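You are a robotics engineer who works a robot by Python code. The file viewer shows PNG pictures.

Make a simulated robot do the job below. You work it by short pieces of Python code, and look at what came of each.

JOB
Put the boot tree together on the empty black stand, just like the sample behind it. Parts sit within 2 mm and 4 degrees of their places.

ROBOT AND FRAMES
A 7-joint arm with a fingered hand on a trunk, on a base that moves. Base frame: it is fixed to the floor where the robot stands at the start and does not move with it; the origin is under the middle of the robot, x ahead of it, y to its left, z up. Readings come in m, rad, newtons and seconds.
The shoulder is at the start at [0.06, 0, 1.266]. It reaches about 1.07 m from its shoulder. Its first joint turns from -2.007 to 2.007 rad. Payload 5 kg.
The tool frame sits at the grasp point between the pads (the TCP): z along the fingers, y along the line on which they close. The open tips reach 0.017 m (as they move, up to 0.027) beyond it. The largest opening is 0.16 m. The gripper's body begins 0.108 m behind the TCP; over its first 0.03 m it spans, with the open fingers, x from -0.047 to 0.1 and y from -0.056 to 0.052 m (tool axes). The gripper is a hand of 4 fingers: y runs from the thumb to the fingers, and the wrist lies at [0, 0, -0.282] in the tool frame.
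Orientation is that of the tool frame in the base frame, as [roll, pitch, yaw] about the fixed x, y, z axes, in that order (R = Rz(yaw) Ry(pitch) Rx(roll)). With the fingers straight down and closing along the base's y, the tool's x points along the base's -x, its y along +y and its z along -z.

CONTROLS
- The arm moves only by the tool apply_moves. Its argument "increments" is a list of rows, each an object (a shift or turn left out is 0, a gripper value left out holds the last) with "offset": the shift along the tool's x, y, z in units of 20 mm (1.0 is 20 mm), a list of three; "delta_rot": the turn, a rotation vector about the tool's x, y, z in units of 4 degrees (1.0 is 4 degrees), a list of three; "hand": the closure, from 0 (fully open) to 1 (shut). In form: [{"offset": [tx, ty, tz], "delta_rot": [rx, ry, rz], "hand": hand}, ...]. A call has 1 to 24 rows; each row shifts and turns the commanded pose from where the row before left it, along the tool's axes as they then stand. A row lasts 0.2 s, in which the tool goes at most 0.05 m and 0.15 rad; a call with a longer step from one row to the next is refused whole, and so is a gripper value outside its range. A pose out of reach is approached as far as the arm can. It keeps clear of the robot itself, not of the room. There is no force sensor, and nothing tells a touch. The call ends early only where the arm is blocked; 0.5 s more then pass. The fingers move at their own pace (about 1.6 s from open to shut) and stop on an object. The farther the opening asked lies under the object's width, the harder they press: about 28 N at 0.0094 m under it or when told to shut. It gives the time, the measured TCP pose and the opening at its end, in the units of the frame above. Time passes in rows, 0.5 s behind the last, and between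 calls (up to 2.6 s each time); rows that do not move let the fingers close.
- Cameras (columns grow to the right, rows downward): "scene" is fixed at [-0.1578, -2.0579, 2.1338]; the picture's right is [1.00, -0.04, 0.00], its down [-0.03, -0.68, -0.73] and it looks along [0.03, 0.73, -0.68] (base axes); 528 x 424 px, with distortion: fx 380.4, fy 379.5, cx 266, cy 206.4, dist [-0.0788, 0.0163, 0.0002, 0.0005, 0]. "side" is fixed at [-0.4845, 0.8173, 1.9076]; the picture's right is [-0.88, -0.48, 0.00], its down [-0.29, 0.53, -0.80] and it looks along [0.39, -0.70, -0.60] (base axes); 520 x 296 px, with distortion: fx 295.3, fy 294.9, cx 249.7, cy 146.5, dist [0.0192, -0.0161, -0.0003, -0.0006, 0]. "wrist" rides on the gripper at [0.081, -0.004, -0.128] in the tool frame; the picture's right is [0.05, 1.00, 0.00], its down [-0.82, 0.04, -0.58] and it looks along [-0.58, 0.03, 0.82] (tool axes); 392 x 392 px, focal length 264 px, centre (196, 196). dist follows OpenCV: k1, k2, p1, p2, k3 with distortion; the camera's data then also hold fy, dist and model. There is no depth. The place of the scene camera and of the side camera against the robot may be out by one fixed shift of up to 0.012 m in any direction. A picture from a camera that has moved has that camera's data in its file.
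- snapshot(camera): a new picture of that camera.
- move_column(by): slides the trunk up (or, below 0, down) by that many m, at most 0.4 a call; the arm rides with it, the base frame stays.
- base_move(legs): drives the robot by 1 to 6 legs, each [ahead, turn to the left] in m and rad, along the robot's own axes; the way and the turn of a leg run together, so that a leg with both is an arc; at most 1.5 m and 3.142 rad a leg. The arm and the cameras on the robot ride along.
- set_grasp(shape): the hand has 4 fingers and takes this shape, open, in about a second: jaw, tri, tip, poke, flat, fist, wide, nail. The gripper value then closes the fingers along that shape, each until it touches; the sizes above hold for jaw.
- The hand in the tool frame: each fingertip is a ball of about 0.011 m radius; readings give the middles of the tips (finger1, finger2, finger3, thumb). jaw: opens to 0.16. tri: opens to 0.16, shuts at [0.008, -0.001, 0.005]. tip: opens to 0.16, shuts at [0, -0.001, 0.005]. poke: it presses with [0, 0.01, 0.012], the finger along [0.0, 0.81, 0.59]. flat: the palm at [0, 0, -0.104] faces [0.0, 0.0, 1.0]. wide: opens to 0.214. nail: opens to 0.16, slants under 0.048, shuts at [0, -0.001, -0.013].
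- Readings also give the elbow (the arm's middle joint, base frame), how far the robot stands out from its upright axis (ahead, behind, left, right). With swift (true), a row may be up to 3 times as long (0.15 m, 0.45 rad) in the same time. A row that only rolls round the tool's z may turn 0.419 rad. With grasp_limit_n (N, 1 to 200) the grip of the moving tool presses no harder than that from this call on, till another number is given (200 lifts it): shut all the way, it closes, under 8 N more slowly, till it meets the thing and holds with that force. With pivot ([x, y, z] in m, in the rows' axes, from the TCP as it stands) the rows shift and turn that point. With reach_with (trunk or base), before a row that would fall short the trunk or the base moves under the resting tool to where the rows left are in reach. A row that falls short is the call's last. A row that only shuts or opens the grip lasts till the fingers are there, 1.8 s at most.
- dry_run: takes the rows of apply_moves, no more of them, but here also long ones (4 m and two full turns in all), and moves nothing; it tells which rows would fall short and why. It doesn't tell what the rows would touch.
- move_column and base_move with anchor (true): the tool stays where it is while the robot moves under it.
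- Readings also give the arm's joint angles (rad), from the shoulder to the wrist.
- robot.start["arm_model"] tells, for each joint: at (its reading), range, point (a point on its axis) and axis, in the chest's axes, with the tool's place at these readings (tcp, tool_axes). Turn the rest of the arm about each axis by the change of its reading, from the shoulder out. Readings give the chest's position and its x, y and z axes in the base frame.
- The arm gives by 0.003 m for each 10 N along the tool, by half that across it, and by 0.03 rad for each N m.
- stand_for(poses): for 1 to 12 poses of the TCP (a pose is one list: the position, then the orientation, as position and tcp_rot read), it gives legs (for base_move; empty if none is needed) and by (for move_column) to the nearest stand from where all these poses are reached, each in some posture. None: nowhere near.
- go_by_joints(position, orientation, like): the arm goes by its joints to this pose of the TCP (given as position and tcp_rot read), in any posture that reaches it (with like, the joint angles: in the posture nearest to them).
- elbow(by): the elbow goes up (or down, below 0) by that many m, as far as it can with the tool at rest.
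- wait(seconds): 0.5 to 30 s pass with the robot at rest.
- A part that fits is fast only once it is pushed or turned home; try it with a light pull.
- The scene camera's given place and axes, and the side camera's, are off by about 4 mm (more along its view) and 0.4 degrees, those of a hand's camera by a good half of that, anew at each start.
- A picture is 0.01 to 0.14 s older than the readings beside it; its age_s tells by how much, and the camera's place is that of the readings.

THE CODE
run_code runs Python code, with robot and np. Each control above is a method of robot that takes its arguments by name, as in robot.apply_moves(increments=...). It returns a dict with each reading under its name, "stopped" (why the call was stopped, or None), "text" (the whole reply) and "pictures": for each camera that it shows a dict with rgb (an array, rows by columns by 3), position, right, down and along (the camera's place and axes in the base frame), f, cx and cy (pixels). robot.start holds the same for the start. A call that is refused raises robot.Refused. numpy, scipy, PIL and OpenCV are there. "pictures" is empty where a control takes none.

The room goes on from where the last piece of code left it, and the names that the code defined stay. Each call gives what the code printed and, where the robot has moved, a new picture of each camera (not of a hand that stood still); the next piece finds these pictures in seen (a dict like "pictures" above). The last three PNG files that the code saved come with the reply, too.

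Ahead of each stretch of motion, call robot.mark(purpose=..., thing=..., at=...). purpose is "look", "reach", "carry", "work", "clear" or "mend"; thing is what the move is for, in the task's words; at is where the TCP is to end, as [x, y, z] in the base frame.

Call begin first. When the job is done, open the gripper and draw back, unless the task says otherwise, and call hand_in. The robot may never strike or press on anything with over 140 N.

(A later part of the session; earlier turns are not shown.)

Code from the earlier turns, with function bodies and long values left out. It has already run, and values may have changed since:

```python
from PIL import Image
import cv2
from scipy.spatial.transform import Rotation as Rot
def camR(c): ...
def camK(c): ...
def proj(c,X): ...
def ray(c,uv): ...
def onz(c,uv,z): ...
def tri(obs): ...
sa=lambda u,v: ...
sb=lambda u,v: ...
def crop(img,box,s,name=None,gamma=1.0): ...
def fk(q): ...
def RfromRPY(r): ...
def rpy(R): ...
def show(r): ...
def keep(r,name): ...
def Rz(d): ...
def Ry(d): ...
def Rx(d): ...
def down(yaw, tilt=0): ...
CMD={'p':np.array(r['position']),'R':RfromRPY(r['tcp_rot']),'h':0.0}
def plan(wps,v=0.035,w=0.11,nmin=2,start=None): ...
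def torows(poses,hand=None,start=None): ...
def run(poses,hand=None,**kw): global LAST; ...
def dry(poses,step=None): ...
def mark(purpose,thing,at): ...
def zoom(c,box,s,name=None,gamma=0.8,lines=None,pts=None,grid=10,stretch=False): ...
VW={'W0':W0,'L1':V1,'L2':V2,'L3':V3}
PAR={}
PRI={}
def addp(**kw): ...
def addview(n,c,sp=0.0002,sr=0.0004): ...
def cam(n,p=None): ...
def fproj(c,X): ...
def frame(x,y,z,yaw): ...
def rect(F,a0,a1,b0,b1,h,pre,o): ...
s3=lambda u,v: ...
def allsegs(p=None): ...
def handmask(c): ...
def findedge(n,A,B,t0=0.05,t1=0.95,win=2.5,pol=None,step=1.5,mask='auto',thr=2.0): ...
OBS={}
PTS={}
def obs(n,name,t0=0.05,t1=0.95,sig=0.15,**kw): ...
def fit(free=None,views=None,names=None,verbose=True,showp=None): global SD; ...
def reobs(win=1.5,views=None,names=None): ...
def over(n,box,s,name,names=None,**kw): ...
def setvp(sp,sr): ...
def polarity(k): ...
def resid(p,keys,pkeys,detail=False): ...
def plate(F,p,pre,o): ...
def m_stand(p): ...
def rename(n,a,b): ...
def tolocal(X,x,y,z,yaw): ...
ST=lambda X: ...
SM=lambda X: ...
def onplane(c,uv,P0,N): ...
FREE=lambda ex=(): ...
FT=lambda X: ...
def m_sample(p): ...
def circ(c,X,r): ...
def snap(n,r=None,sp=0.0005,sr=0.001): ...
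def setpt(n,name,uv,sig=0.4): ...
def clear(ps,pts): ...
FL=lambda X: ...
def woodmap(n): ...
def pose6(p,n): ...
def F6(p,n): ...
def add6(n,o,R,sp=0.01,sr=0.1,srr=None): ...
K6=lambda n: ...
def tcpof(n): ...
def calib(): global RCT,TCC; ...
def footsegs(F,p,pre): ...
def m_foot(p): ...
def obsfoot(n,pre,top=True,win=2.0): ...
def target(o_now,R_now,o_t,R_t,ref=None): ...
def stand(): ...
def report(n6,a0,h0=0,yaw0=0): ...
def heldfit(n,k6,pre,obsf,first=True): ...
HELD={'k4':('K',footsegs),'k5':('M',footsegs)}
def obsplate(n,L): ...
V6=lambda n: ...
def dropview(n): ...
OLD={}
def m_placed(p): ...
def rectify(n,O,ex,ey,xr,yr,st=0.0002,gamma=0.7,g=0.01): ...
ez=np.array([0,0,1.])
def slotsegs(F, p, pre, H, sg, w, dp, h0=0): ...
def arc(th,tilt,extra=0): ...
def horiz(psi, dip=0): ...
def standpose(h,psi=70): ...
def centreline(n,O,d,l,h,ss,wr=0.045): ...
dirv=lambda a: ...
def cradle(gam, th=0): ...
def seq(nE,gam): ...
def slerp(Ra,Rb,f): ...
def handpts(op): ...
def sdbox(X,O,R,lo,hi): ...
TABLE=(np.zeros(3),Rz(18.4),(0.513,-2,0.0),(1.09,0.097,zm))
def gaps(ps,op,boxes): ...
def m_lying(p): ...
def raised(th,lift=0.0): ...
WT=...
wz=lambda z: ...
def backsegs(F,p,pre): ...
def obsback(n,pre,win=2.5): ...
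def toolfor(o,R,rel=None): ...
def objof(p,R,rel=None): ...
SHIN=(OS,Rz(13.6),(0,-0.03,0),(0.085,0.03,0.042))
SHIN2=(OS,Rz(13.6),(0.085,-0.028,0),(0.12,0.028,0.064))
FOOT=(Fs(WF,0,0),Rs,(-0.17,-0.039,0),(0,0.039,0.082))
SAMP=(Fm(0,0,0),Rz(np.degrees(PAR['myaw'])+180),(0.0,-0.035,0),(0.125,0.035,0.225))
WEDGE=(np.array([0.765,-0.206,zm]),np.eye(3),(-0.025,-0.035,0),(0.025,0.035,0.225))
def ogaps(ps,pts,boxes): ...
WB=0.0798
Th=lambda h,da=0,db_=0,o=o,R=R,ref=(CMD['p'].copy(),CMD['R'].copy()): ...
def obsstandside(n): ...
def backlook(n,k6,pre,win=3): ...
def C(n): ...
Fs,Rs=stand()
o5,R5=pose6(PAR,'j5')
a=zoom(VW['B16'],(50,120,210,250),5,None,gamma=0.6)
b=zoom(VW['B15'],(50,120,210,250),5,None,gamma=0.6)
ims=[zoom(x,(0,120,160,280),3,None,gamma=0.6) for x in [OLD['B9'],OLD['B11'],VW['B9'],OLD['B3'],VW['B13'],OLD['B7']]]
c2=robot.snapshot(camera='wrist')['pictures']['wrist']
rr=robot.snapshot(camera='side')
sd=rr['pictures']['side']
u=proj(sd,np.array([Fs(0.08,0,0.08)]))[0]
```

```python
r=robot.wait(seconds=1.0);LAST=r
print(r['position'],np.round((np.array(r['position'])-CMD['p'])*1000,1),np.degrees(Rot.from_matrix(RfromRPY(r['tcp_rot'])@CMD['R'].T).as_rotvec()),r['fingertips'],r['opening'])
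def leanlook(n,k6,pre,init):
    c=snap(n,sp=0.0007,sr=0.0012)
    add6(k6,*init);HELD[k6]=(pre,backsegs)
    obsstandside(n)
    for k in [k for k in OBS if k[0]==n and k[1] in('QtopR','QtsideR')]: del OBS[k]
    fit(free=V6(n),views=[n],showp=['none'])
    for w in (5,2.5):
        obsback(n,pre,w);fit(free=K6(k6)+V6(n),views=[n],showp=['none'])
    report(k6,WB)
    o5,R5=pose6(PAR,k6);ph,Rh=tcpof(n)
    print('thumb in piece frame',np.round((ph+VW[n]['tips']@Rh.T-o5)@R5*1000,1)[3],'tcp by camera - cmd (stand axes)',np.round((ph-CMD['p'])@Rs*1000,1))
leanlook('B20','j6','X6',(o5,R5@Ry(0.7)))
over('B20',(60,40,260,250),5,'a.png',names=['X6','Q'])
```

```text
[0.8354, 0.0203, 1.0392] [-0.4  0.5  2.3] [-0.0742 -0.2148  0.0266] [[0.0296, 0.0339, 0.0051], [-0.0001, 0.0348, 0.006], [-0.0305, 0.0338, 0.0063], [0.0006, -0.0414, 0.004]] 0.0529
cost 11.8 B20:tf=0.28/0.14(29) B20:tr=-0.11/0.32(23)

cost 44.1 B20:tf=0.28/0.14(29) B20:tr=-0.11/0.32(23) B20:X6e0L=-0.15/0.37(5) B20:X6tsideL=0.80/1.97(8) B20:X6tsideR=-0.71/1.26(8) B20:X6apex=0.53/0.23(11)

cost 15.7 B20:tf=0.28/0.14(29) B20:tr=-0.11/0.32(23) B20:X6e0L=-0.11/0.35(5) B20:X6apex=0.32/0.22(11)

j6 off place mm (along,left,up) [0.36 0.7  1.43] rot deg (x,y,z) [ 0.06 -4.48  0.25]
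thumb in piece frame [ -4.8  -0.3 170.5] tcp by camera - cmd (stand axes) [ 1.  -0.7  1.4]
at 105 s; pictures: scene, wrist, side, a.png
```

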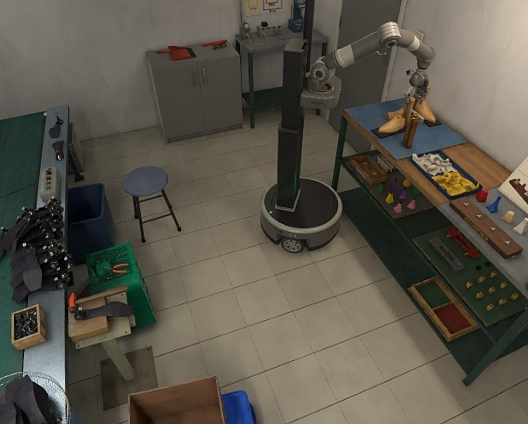

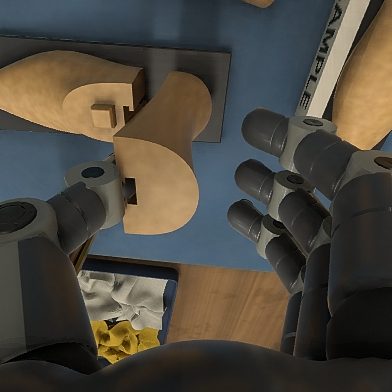

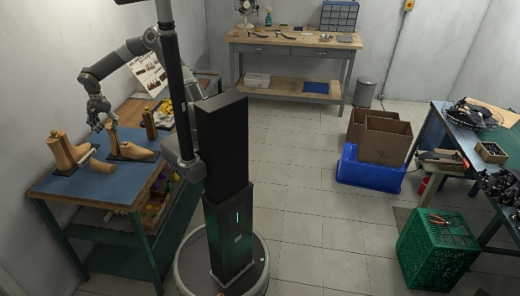

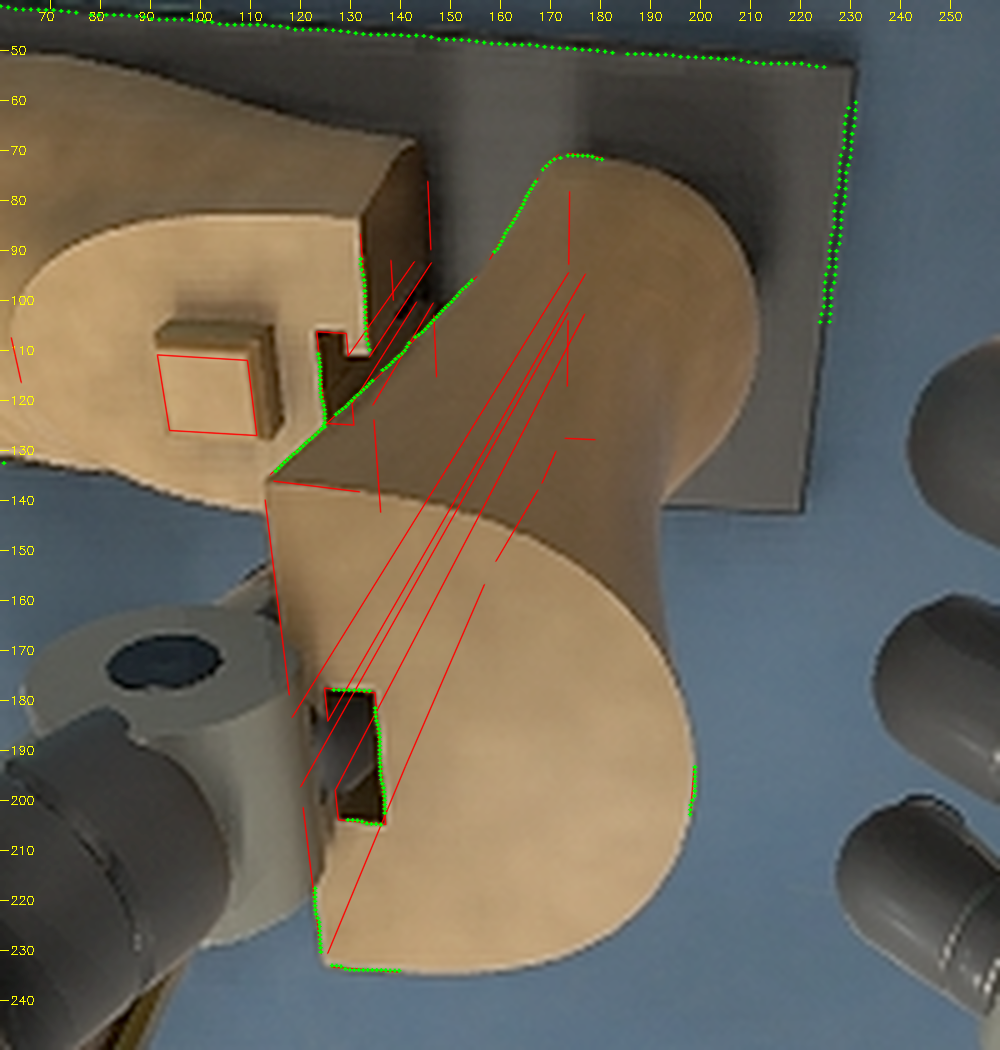

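```python
o6,R6=pose6(PAR,'j6')
T=(CMD['p']+R6[:,2]*0.008,CMD['R'])
mark('mend','back piece of the boot tree',T[0])
r=run(plan([T],v=0.003,nmin=3))
print(r['fingertips'])
leanlook('B21','j7','X7',(o6+np.array([0,0,0.003]),R6))
over('B21',(60,40,260,250),5,'a.png',names=['X7','Q'])
```

```text
t 106.5 pos [0.8353, 0.019, 1.0446] err mm [ 0.  -0.6 -0.3] deg [ 0.21 -0.59  0.13] open 0.0534 q [0.194, 0.859, 0.88, 1.604, -1.061, 1.222, -0.152] chest z 1.2647
[[0.0296, 0.0339, 0.0051], [-0.0001, 0.0348, 0.006], [-0.0305, 0.0338, 0.0063], [0.0003, -0.0418, 0.0041]]
cost 8.7 B21:tf=0.31/0.14(28) B21:tr=0.24/0.22(22)

cost 28.4 B21:tf=0.31/0.14(28) B21:tr=0.23/0.22(22) B21:X7e0L=-0.19/0.35(4) B21:X7topR=-0.06/0.36(11) B21:X7tsideL=0.48/0.78(6) B21:X7tsideR=-0.71/1.16(8) B21:X7apex=0.44/0.20(11)

cost 11.7 B21:tf=0.30/0.14(28) B21:tr=0.23/0.22(22) B21:X7apex=0.28/0.21(11)

j7 off place mm (along,left,up) [0.28 0.78 6.22] rot deg (x,y,z) [ 0.15 -4.94  0.83]
thumb in piece frame [ -5.1  -0.5 171. ] tcp by camera - cmd (stand axes) [ 0.2 -0.9 -1. ]
at 107 s; pictures: scene, wrist, side, a.png
```

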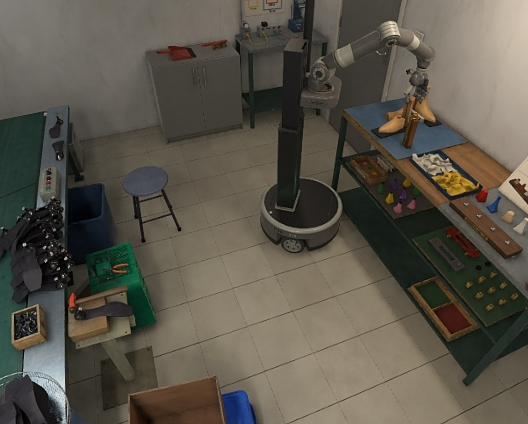

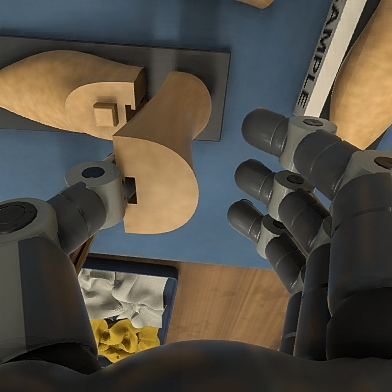

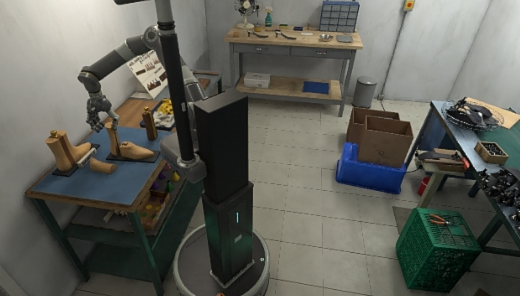

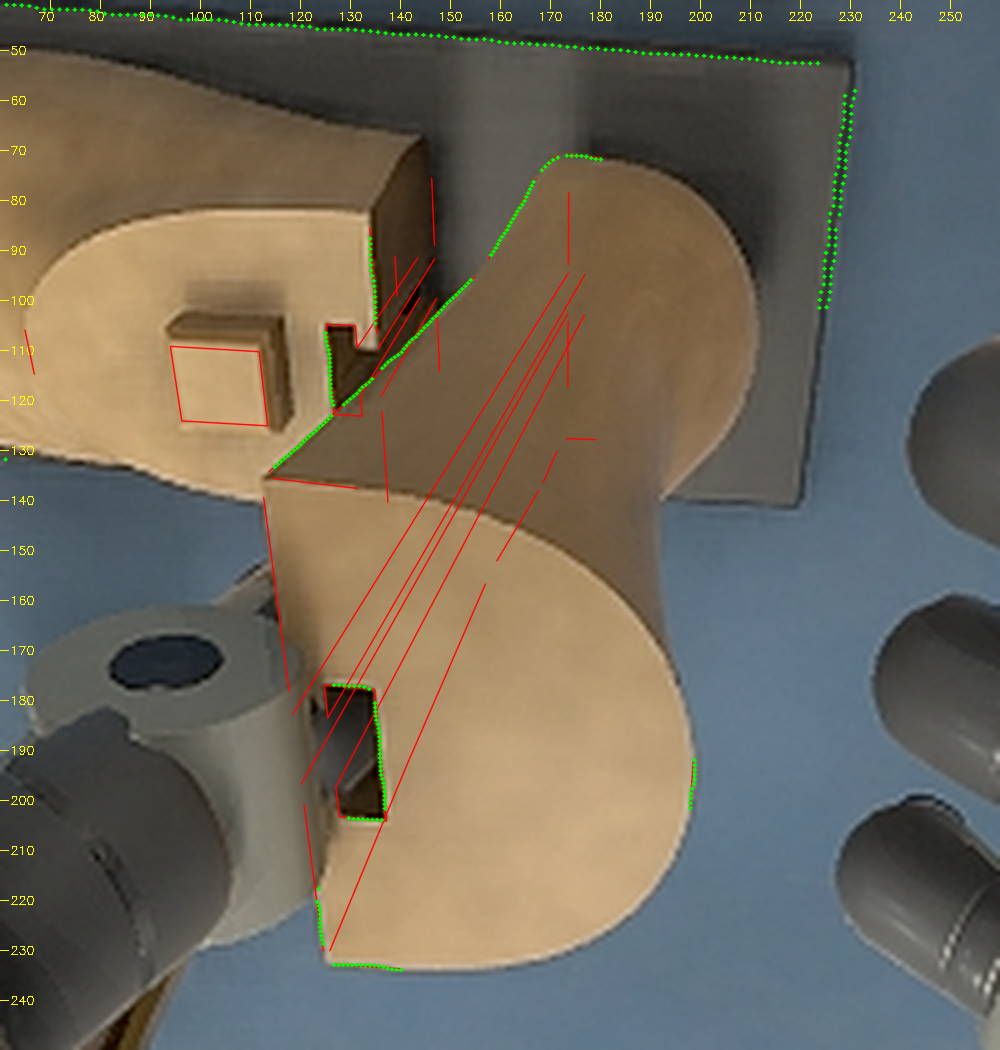

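```python
ea=Rs[:,0];eb=Rs[:,1]
p0=CMD['p'].copy();R0=CMD['R'].copy()
T1=(p0+ea*0.0075-ez*0.0048,R0);T2=(p0+ea*0.0075-ez*0.0165,R0)
mark('mend','back piece of the boot tree',T2[0])
r=run(plan([T1],v=0.004,nmin=3)+plan([T2],v=0.003,nmin=3,start=T1))
print(r['fingertips'])
o7,R7=pose6(PAR,'j7')
c=snap('tmp');Image.fromarray(c['rgb']).resize((980,980),Image.LANCZOS).save('w.png')
```

```text
t 108.8 pos [0.8425, 0.0215, 1.0382] err mm [ 0.3 -1.   9.8] deg [-0.25  0.33  0.21] open 0.0536 q [0.155, 0.89, 0.855, 1.553, -1.068, 1.255, -0.171] chest z 1.2656
[[0.0296, 0.0339, 0.0051], [-0.0001, 0.0348, 0.006], [-0.0305, 0.0338, 0.0063], [-0.0005, -0.0409, 0.0032]]
at 109 s; pictures: scene, wrist, side, w.png
```

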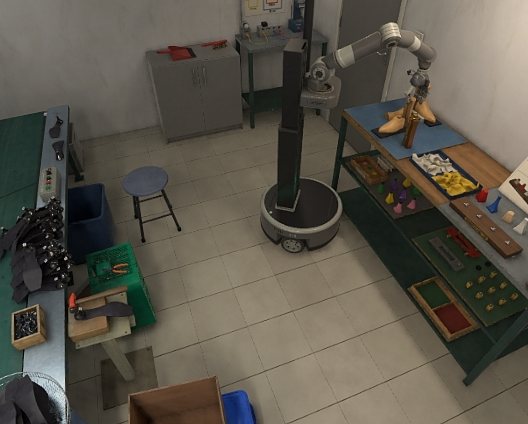

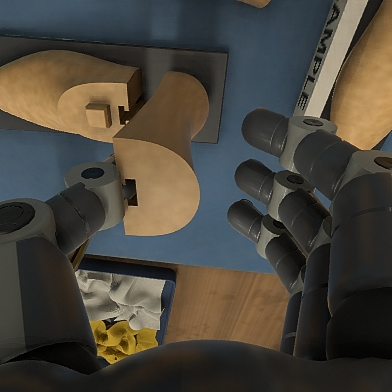

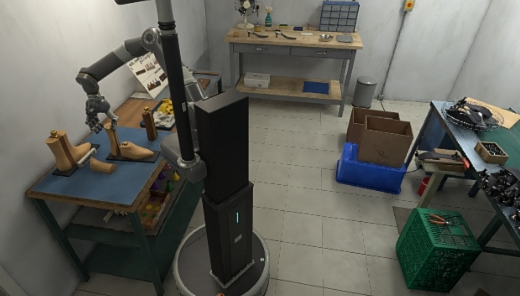

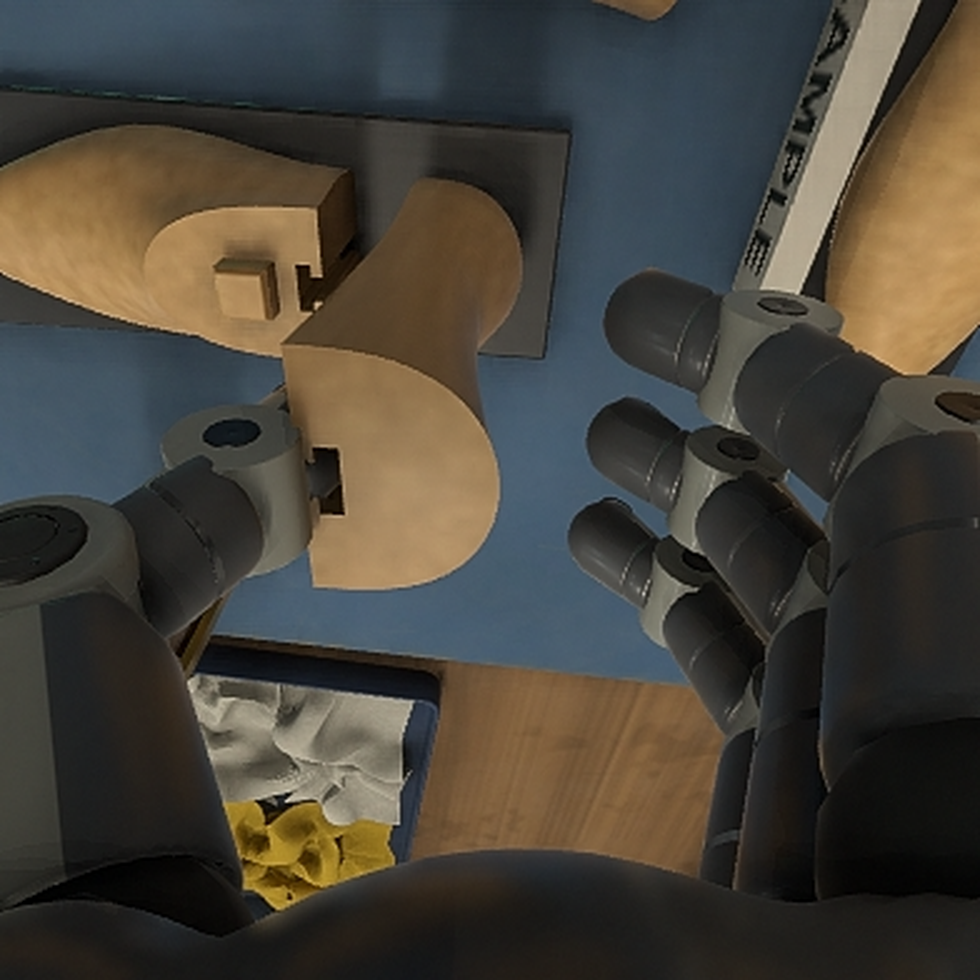

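```python
del VW['tmp']
leanlook('B22','j8','X8',(o6,R6@Ry(2.0)))
ph,Rh=tcpof('B22')
o8,R8=pose6(PAR,'j8')
piv=o8+R8@np.array([-0.002,0,0.187])
print('pivot tool',Rh.T@(piv-ph))
pc,Rc=CMD['p'].copy(),CMD['R'].copy()
PV=Rh.T@(piv-ph)
def pry(th,dz=0.0,da=0.0,base=(pc,Rc)):
    p,R=base;D=Rot.from_rotvec(eb*np.radians(th)).as_matrix();c0=p+R@PV
    return (c0+D@(p-c0)+ez*dz+ea*da,D@R)
ps=[pry(t,0.006) for t in (5,10,15,20,25,30)]
print(gaps(ps,0.048,{'samp':SAMP,'foot':FOOT,'wedge':WEDGE}))
print([np.round(ST(p+R@np.array([0,0.035,0.006]))*1000) for p,R in ps])
dry(ps)
n='H7';print([k for k in VW]);
u=proj(cam('B16'),np.array([Fs(0.1,0,0.01)]))[0];print(u)
for n in ['L2','H7','H5','E1']:
    u=proj(cam(n),np.array([Fs(0.1,0,0.01)]))[0];print(n,u)
u=proj(cam('L2'),np.array([Fs(0.1,0,0.01)]))[0]
zoom(cam('L2'),(u[0]-30,u[1]-30,u[0]+30,u[1]+30),14,'a.png',gamma=0.5,stretch=True)
```

```text
cost 4.6 

cost 8.7 B22:X8e0L=0.15/0.38(3) B22:X8apex=0.23/0.21(11)

cost 8.7 B22:X8e0L=0.14/0.38(3) B22:X8apex=0.25/0.21(11)

j8 off place mm (along,left,up) [-0.06  0.64  1.12] rot deg (x,y,z) [ 0.1  -2.6   0.78]
thumb in piece frame [ -4.4  -1.4 169.9] tcp by camera - cmd (stand axes) [-0.8 -0.8  8.3]
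pivot tool [ 0.0011 -0.0396 -0.014 ]
{'samp': array([70, 69, 69, 69, 65, 62]), 'foot': array([75, 75, 74, 74, 74, 74]), 'wedge': array([144, 145, 147, 148, 150, 152])}
[array([142.,   1., 158.]), array([140.,   1., 152.]), array([136.,   1., 146.]), array([133.,   1., 140.]), array([129.,   1., 135.]), array([124.,   1., 130.])]
every row is in reach
fingertips at the last pose, as now bent (base frame): [[0.843, 0.056, 0.994], [0.856, 0.029, 0.993], [0.867, 0.001, 0.993], [0.797, 0.003, 1.034]]
['W0', 'L1', 'L2', 'L3', 'G1', 'G2', 'G3', 'G5', 'H4', 'H5', 'H7', 'E1', 'B1', 'B2', 'B12', 'B16', 'B17', 'B18', 'B13', 'B15', 'B9', 'B20', 'B21', 'B22']
[192.586   95.9298]
L2 [182.1982 165.0996]
H7 [202.2657 -48.5948]
H5 [201.6182 -40.9933]
E1 [199.8374 -34.9183]
at 109 s; pictures: scene, wrist, side, a.png
```

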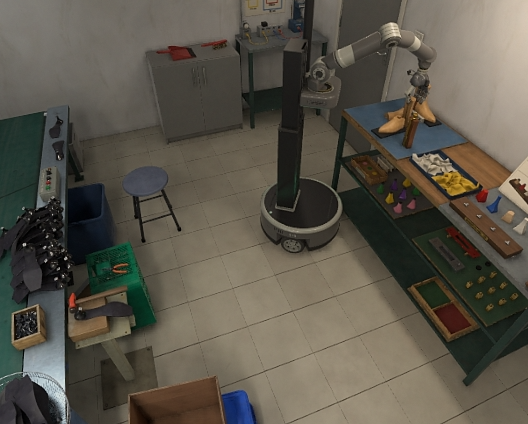

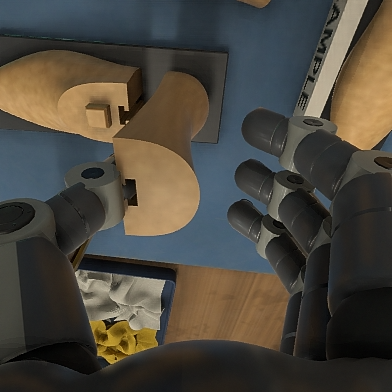

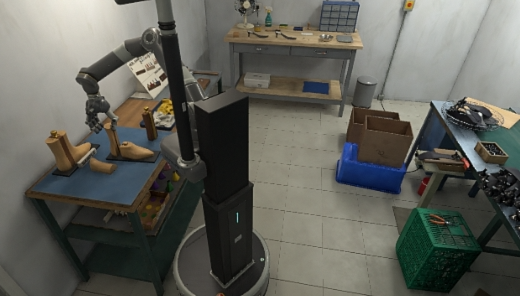

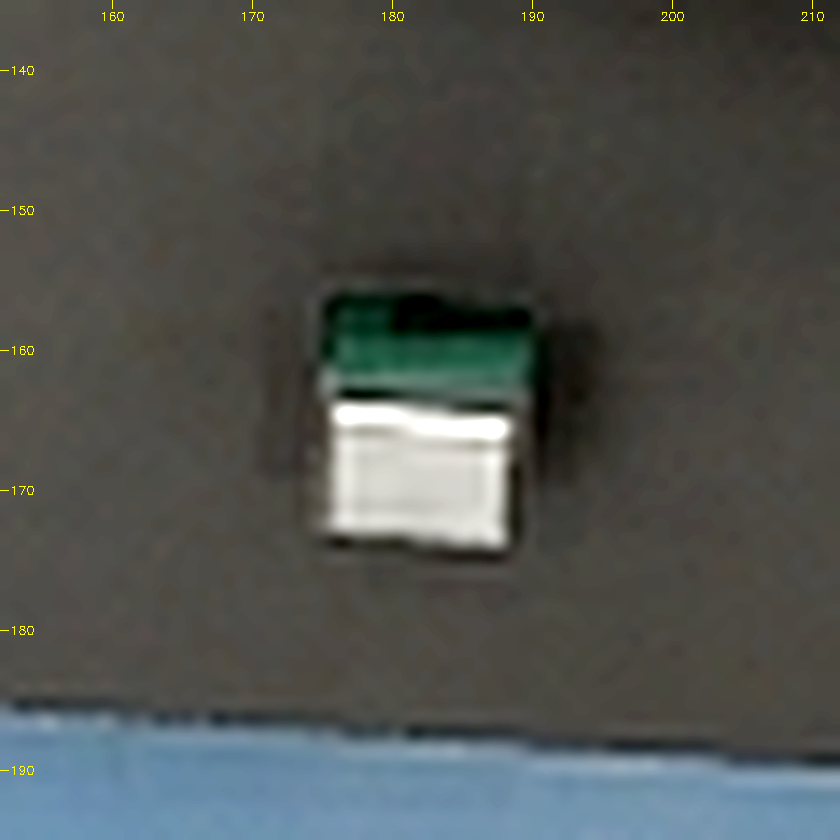

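```python
ps=[pry(t,0.006*min(1,t/4),0.003*min(1,t/8)) for t in (1.5,4,7,10,12.5,14)]
mark('mend','back piece of the boot tree',ps[-1][0])
r=run(ps);print(r['fingertips'])
c=robot.snapshot(camera='wrist')['pictures']['wrist'];Image.fromarray(c['rgb']).resize((980,980),Image.LANCZOS).save('w.png')
```

```text
t 110.5 pos [0.8419, 0.022, 1.0241] err mm [ 1.3  0.1 -1.2] deg [-0.14 -0.14 -0.16] open 0.0502 q [-0.023, 1.004, 0.728, 1.286, -1.115, 1.614, -0.384] chest z 1.265
[[0.0296, 0.0339, 0.0051], [-0.0001, 0.0348, 0.006], [-0.0305, 0.0338, 0.0063], [-0.0005, -0.0397, 0.0051]]
at 111 s; pictures: scene, wrist, side, w.png
```

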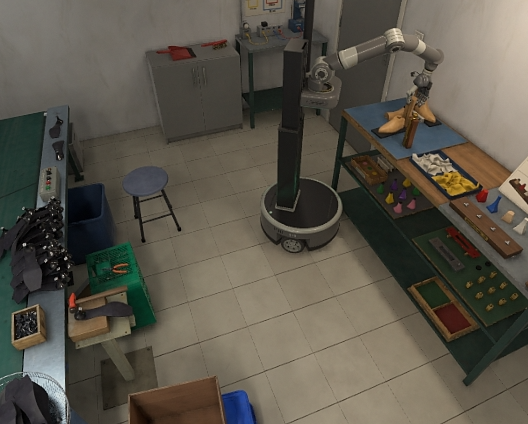

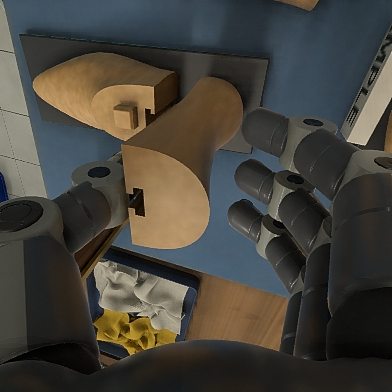

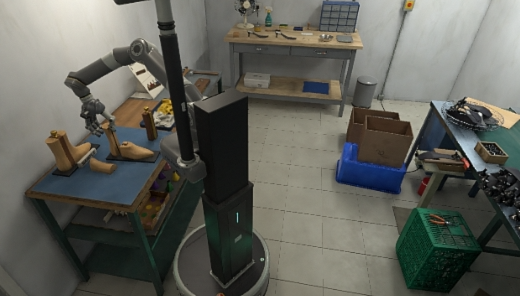

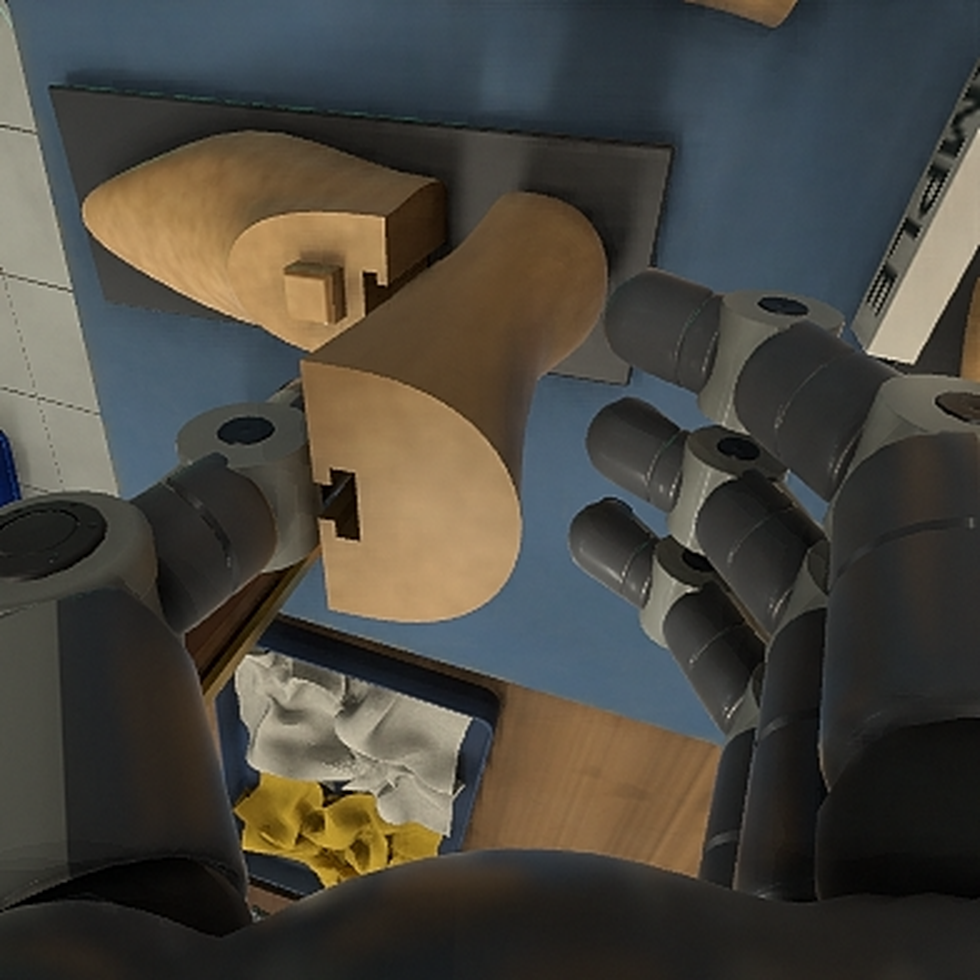

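```python
def leanlook(n,k6,pre,init,pts=None):
    c=snap(n,sp=0.0007,sr=0.0012)
    add6(k6,*init);HELD[k6]=(pre,backsegs)
    obsstandside(n)
    for k in [k for k in OBS if k[0]==n and k[1] in('QtopR','QtsideR')]: del OBS[k]
    fit(free=V6(n),views=[n],showp=['none'])
    for w in (5,2.5):
        obsback(n,pre,w);fit(free=K6(k6)+V6(n),views=[n],showp=['none'])
    report(k6,WB)
    o5,R5=pose6(PAR,k6);ph,Rh=tcpof(n)
    print('thumb in piece frame',np.round((ph+VW[n]['tips']@Rh.T-o5)@R5*1000,1)[3],'tcp by camera - cmd (stand axes)',np.round((ph-CMD['p'])@Rs*1000,1))
leanlook('B23','j9','X9',(o8,R8@Ry(1.0)))
over('B23',(60,40,260,260),5,'a.png',names=['X9','Q'])
zoom(cam('B23'),(60,130,170,250),9,'b.png',gamma=0.55)
```

```text
no edge B23 QtopR
cost 7.9 B23:tf=0.41/0.32(28)

cost 236.9 B23:tf=0.41/0.32(28) B23:X9e0L=1.36/0.29(6) B23:X9e1L=-0.33/0.73(25) B23:X9e2L=-0.25/1.89(29) B23:X9e3L=-0.25/2.96(43) B23:X9heelL=0.04/0.35(8) B23:X9rimR=1.22/3.64(6) B23:X9topR=-0.24/2.76(14) B23:X9tback=-0.35/1.63(25) B23:X9tsideL=-0.35/1.91(8) B23:X9tsideR=-1.09/1.79(8) B23:X9apex=-0.42/1.08(5)

cost 122.5 B23:tf=0.41/0.32(28) B23:X9e0L=0.95/0.60(6) B23:X9e1L=-0.12/0.86(25) B23:X9e2L=-0.55/1.47(28) B23:X9e3L=0.19/1.45(33) B23:X9rimR=0.60/0.22(5) B23:X9topR=0.27/1.67(16) B23:X9tback=0.21/1.39(27) B23:X9tsideL=1.02/0.18(4) B23:X9tsideR=-1.63/0.42(4) B23:X9apex=-0.31/0.22(3)

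j9 off place mm (along,left,up) [3.58 0.49 1.9 ] rot deg (x,y,z) [-0.4  -2.38 -0.89]
thumb in piece frame [ -8.1  -2.4 163.7] tcp by camera - cmd (stand axes) [ 0.5 -0.5 -1.7]
at 111 s; pictures: a.png, b.png
```

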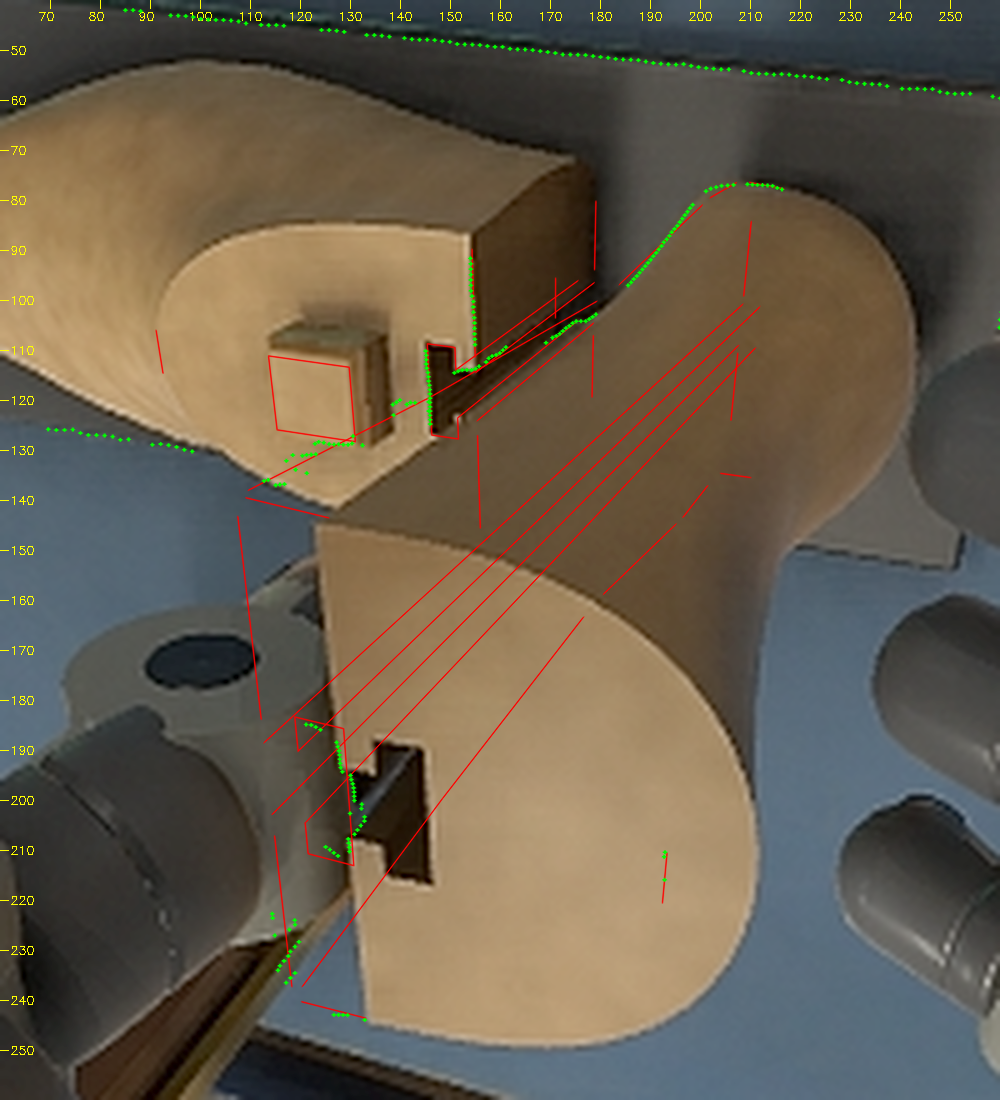

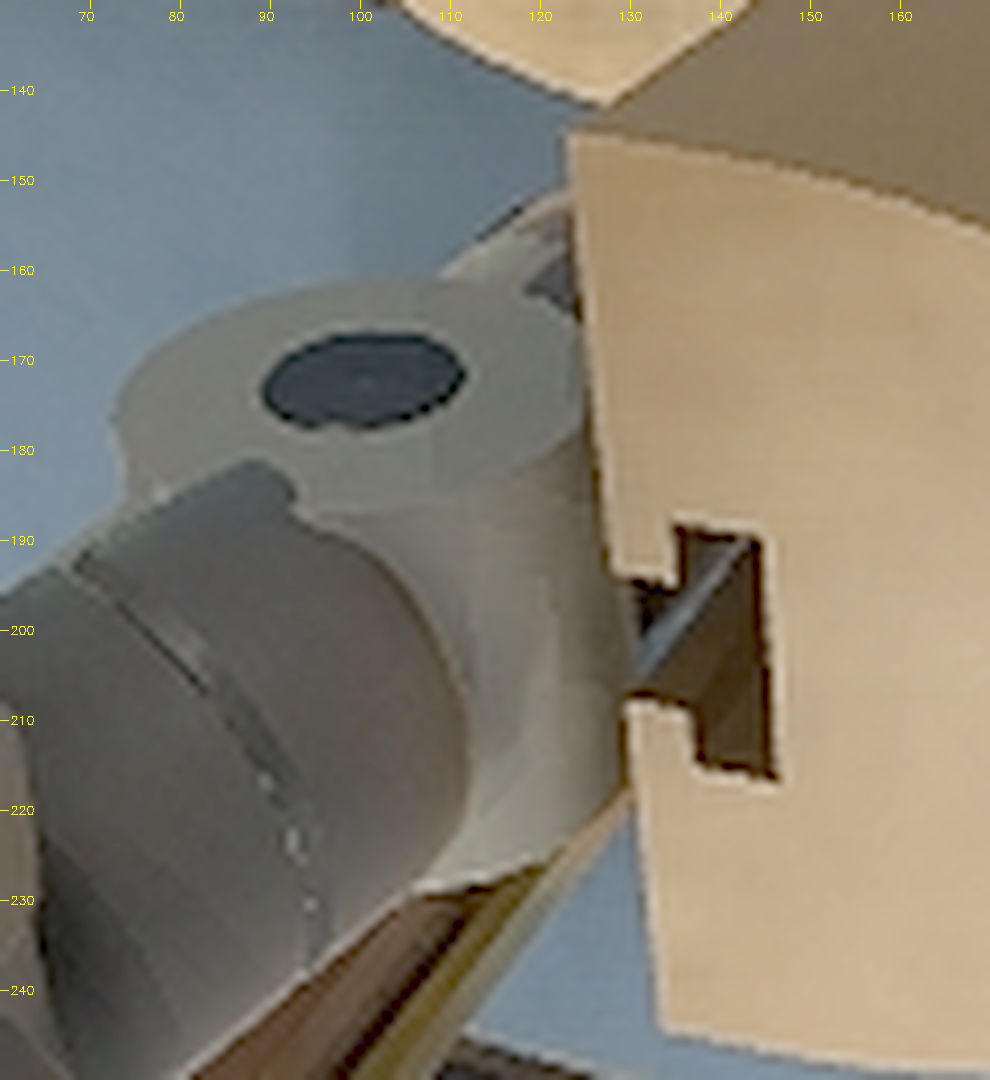

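```python
def clearview(n):
    for k in [k for k in OBS if k[0]==n]: del OBS[k]
    for k in [k for k in PTS if k[0]==n]: del PTS[k]
    for a in 'xyz': PAR[n+'_t'+a]=0;PAR[n+'_r'+a]=0
n='B23';clearview(n);add6('j9',o8,Rs)
obsstandside(n)
for k in [k for k in OBS if k[0]==n and k[1] in('QtopR','QtsideR')]: del OBS[k]
fit(free=V6(n),views=[n],showp=['none'])
for w in (4,2.5):
    obsback(n,'X9',w);fit(free=K6('j9')+V6(n),views=[n],showp=['none'])
report('j9',WB)
o9,R9=pose6(PAR,'j9');ph,Rh=tcpof(n)
print('thumb in piece frame',np.round((ph+np.array([0,-0.037,0.004])@Rh.T-o9)@R9*1000,1))
over('B23',(60,40,260,260),5,'a.png',names=['X9','Q'])
```

```text
no edge B23 QtopR
cost 7.9 B23:tf=0.41/0.32(28)

cost 312.9 B23:tf=0.41/0.32(28) B23:X9e0L=0.27/0.35(6) B23:X9e1L=-0.31/0.26(24) B23:X9e2L=0.77/0.50(21) B23:X9e3L=-1.23/0.18(24) B23:X9rimR=1.71/0.21(11) B23:X9topR=-0.70/3.04(15) B23:X9tback=-2.52/0.21(13) B23:X9tsideL=-1.61/1.53(7) B23:X9tsideR=-2.12/1.86(7) B23:X9apex=2.57/1.67(4)

cost 75.6 B23:tf=0.41/0.32(28) B23:X9e0L=0.04/0.37(6) B23:X9e1L=-0.26/0.18(25) B23:X9e2L=0.52/0.87(40) B23:X9e3L=-0.54/0.09(31) B23:X9heelL=-0.02/0.36(8) B23:X9rimR=0.92/0.19(13) B23:X9topR=-0.73/0.87(6) B23:X9tback=-0.88/1.59(19) B23:X9tsideL=-0.96/1.34(8) B23:X9tsideR=-0.82/0.14(3) B23:X9apex=0.15/0.45(4)

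j9 off place mm (along,left,up) [-1.57  0.36 -1.27] rot deg (x,y,z) [ 0.7   0.04 -2.99]
thumb in piece frame [ -7.    1.3 166.8]
at 111 s; pictures: a.png
```

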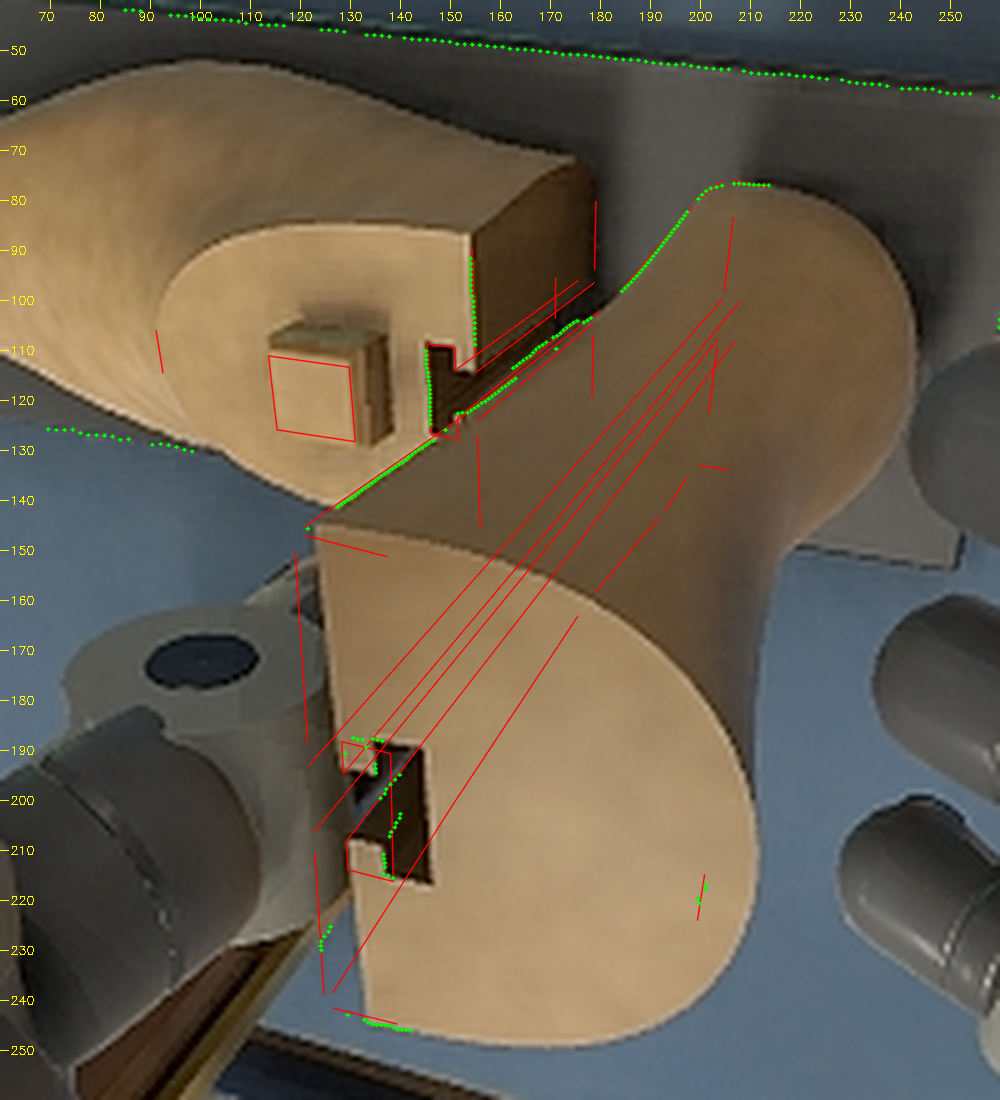

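```python
def cornerfit(n,k6,pre,init,pts):
    clearview(n);add6(k6,*init);HELD[k6]=(pre,backsegs)
    obsstandside(n)
    for k in [k for k in OBS if k[0]==n and k[1] in('QtopR','QtsideR')]: del OBS[k]
    fit(free=V6(n),views=[n],showp=['none'])
    for nm,uv in pts.items(): setpt(n,pre+nm,uv,0.5)
    for a in 'XYZ': PRI[k6+a]=(PAR[k6+a],0.001)
    fit(free=K6(k6),views=[n],names=[pre],showp=['none'])
    obsback(n,pre,2.0)
    for k in K6(k6): PRI[k]=(PAR[k],0.01 if k[-1] in 'XYZ' else 0.1)
    fit(free=K6(k6)+V6(n),views=[n],showp=['none']);report(k6,WB)
cornerfit('B23','j9','X9',(o8,Rs),{'cL':(122.8,144.7),'cR':(133.7,244.2),'TL':(144.5,189.3),'TR':(146.7,216.8)})
o9,R9=pose6(PAR,'j9');ph,Rh=tcpof('B23')
print('thumb in piece frame',np.round((ph+np.array([0,-0.037,0.004])@Rh.T-o9)@R9*1000,1))
over('B23',(60,40,260,260),5,'a.png',names=['X9','Q'])
```

```text
no edge B23 QtopR
cost 7.9 B23:tf=0.41/0.32(28)

cost 1.2 B23:X9TL=[0.2 0.4]

cost 33.3 B23:tf=0.41/0.32(28) B23:X9e0L=-0.35/0.38(6) B23:X9e2L=0.75/0.86(38) B23:X9e3L=-0.27/0.19(34) B23:X9apex=0.41/0.06(12) B23:X9cL=[-0.2 -0.5] B23:X9TL=[0.2 0.4]

j9 off place mm (along,left,up) [-0.19  0.45  1.72] rot deg (x,y,z) [-0.09  1.21  0.52]
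thumb in piece frame [-11.7  -0.7 163.6]
at 111 s; pictures: a.png
```

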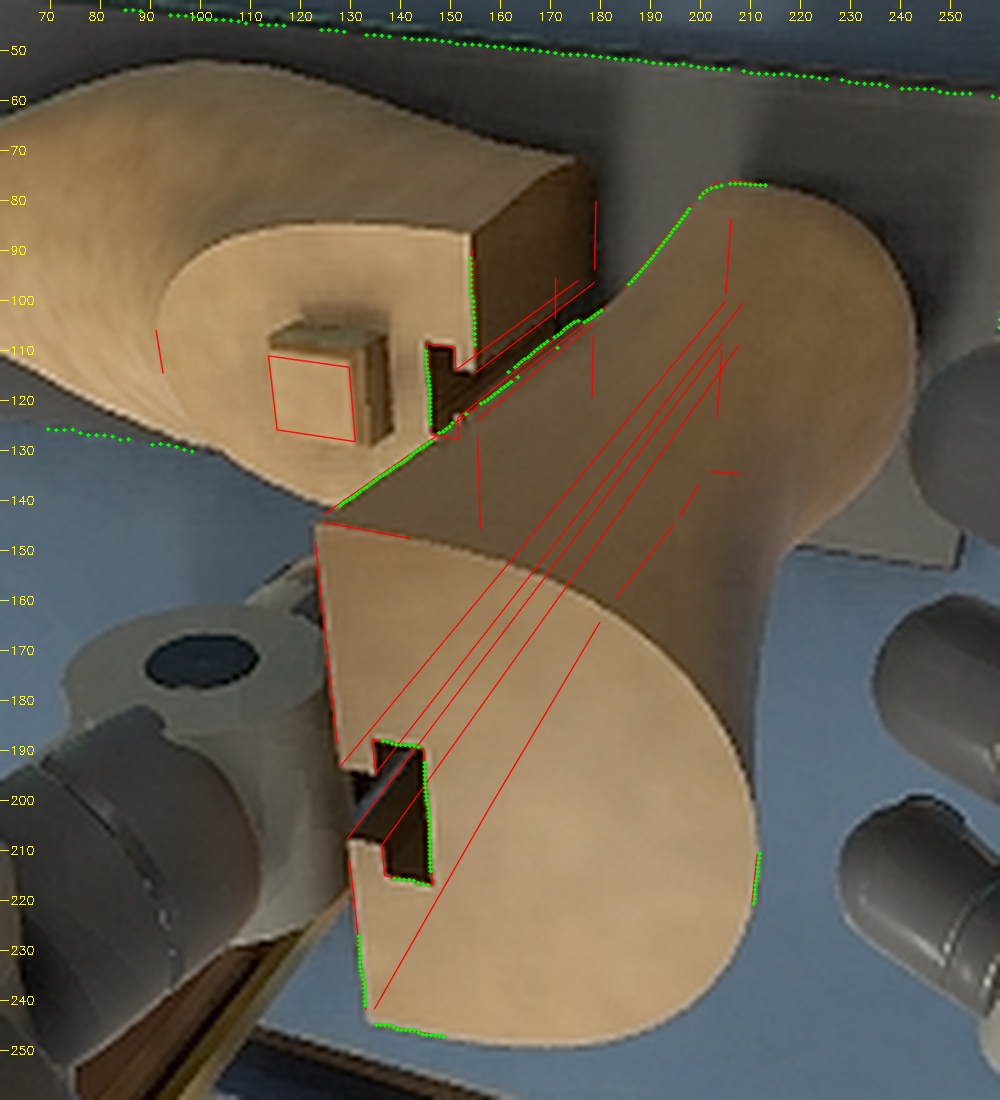

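```python
print(WT)
print({k:(np.round(v[0],3),np.round(np.degrees(np.arctan2(v[1][1,0],v[1][0,0])),1),v[2],v[3]) for k,v in dict(SHIN=SHIN,SHIN2=SHIN2,SAMP=SAMP,FOOT=FOOT,WEDGE=WEDGE,TABLE=TABLE).items()})
def rect2(c,F,ar,br,h,s=8000):
    A,B=np.meshgrid(np.arange(ar[0],ar[1],1/s),np.arange(br[1],br[0],-1/s))
    o=F(0,0,h);ex=F(1,0,h)-o;ey=F(0,1,h)-o
    W=o+A.reshape(-1,1)*ex+B.reshape(-1,1)*ey
    uv=proj(c,W).astype(np.float32)-0.5
    im=cv2.remap(c['rgb'],uv[:,0].reshape(A.shape),uv[:,1].reshape(A.shape),cv2.INTER_CUBIC)
    im=(255*(im/255.)**0.7).astype(np.uint8)
    for a in np.arange(np.ceil(ar[0]*100)/100,ar[1],0.01):
        x=int((a-ar[0])*s);cv2.line(im,(x,0),(x,10),(255,255,0));cv2.putText(im,str(int(round(a*1000))),(x-10,24),0,0.4,(255,255,0))
    for b in np.arange(np.ceil(br[0]*100)/100,br[1],0.01):
        y=int((br[1]-b)*s);cv2.line(im,(0,y),(10,y),(255,255,0));cv2.putText(im,str(int(round(b*1000))),(12,y+4),0,0.4,(255,255,0))
    return im
a=rect2(cam('B18'),Fs,(-0.025,0.06),(-0.04,0.04),PAR['fH'])
Fb=lambda a,b,h:o9+R9@np.array([a,b,h])
b=rect2(cam('B23'),Fb,(-0.01,0.05),(-0.04,0.04),PAR['BH'])
Image.fromarray(np.hstack([a,b])).save('a.png')
ims=[]
for n in ['L1','L2','E1','B1','B2','B12','W0','G1','B13']:
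    cc=cam(n);ims.append(cv2.putText(cc['rgb'].copy(),n,(10,30),0,1,(255,0,0),2))
Image.fromarray(np.vstack([np.hstack(ims[i:i+3]) for i in (0,3,6)])).save('b.png')
```

```text
[[0.     0.0253]
 [0.003  0.0278]
 [0.005  0.0288]
 [0.008  0.0297]
 [0.011  0.0301]
 [0.014  0.0305]
 [0.018  0.0308]
 [0.025  0.031 ]
 [0.035  0.0308]
 [0.045  0.0299]
 [0.055  0.0286]
 [0.065  0.0276]
 [0.0694 0.0271]
 [0.09   0.0257]
 [0.11   0.026 ]
 [0.13   0.0267]
 [0.15   0.0275]
 [0.17   0.0287]
 [0.189  0.0298]]
{'SHIN': (array([0.733, 0.122, 0.852]), np.float64(13.6), (0, -0.03, 0), (0.085, 0.03, 0.042)), 'SHIN2': (array([0.733, 0.122, 0.852]), np.float64(13.6), (0.085, -0.028, 0), (0.12, 0.028, 0.064)), 'SAMP': (array([0.992, 0.149, 0.863]), np.float64(108.4), (0.0, -0.035, 0), (0.125, 0.035, 0.225)), 'FOOT': (array([ 0.788, -0.001,  0.863]), np.float64(22.8), (-0.17, -0.039, 0), (0, 0.039, 0.082)), 'WEDGE': (array([ 0.765, -0.206,  0.852]), np.float64(0.0), (-0.025, -0.035, 0), (0.025, 0.035, 0.225)), 'TABLE': (array([0., 0., 0.]), np.float64(18.4), (0.513, -2, 0.0), (1.09, 0.097, np.float64(0.8520959823688867)))}
at 111 s; pictures: a.png, b.png
```

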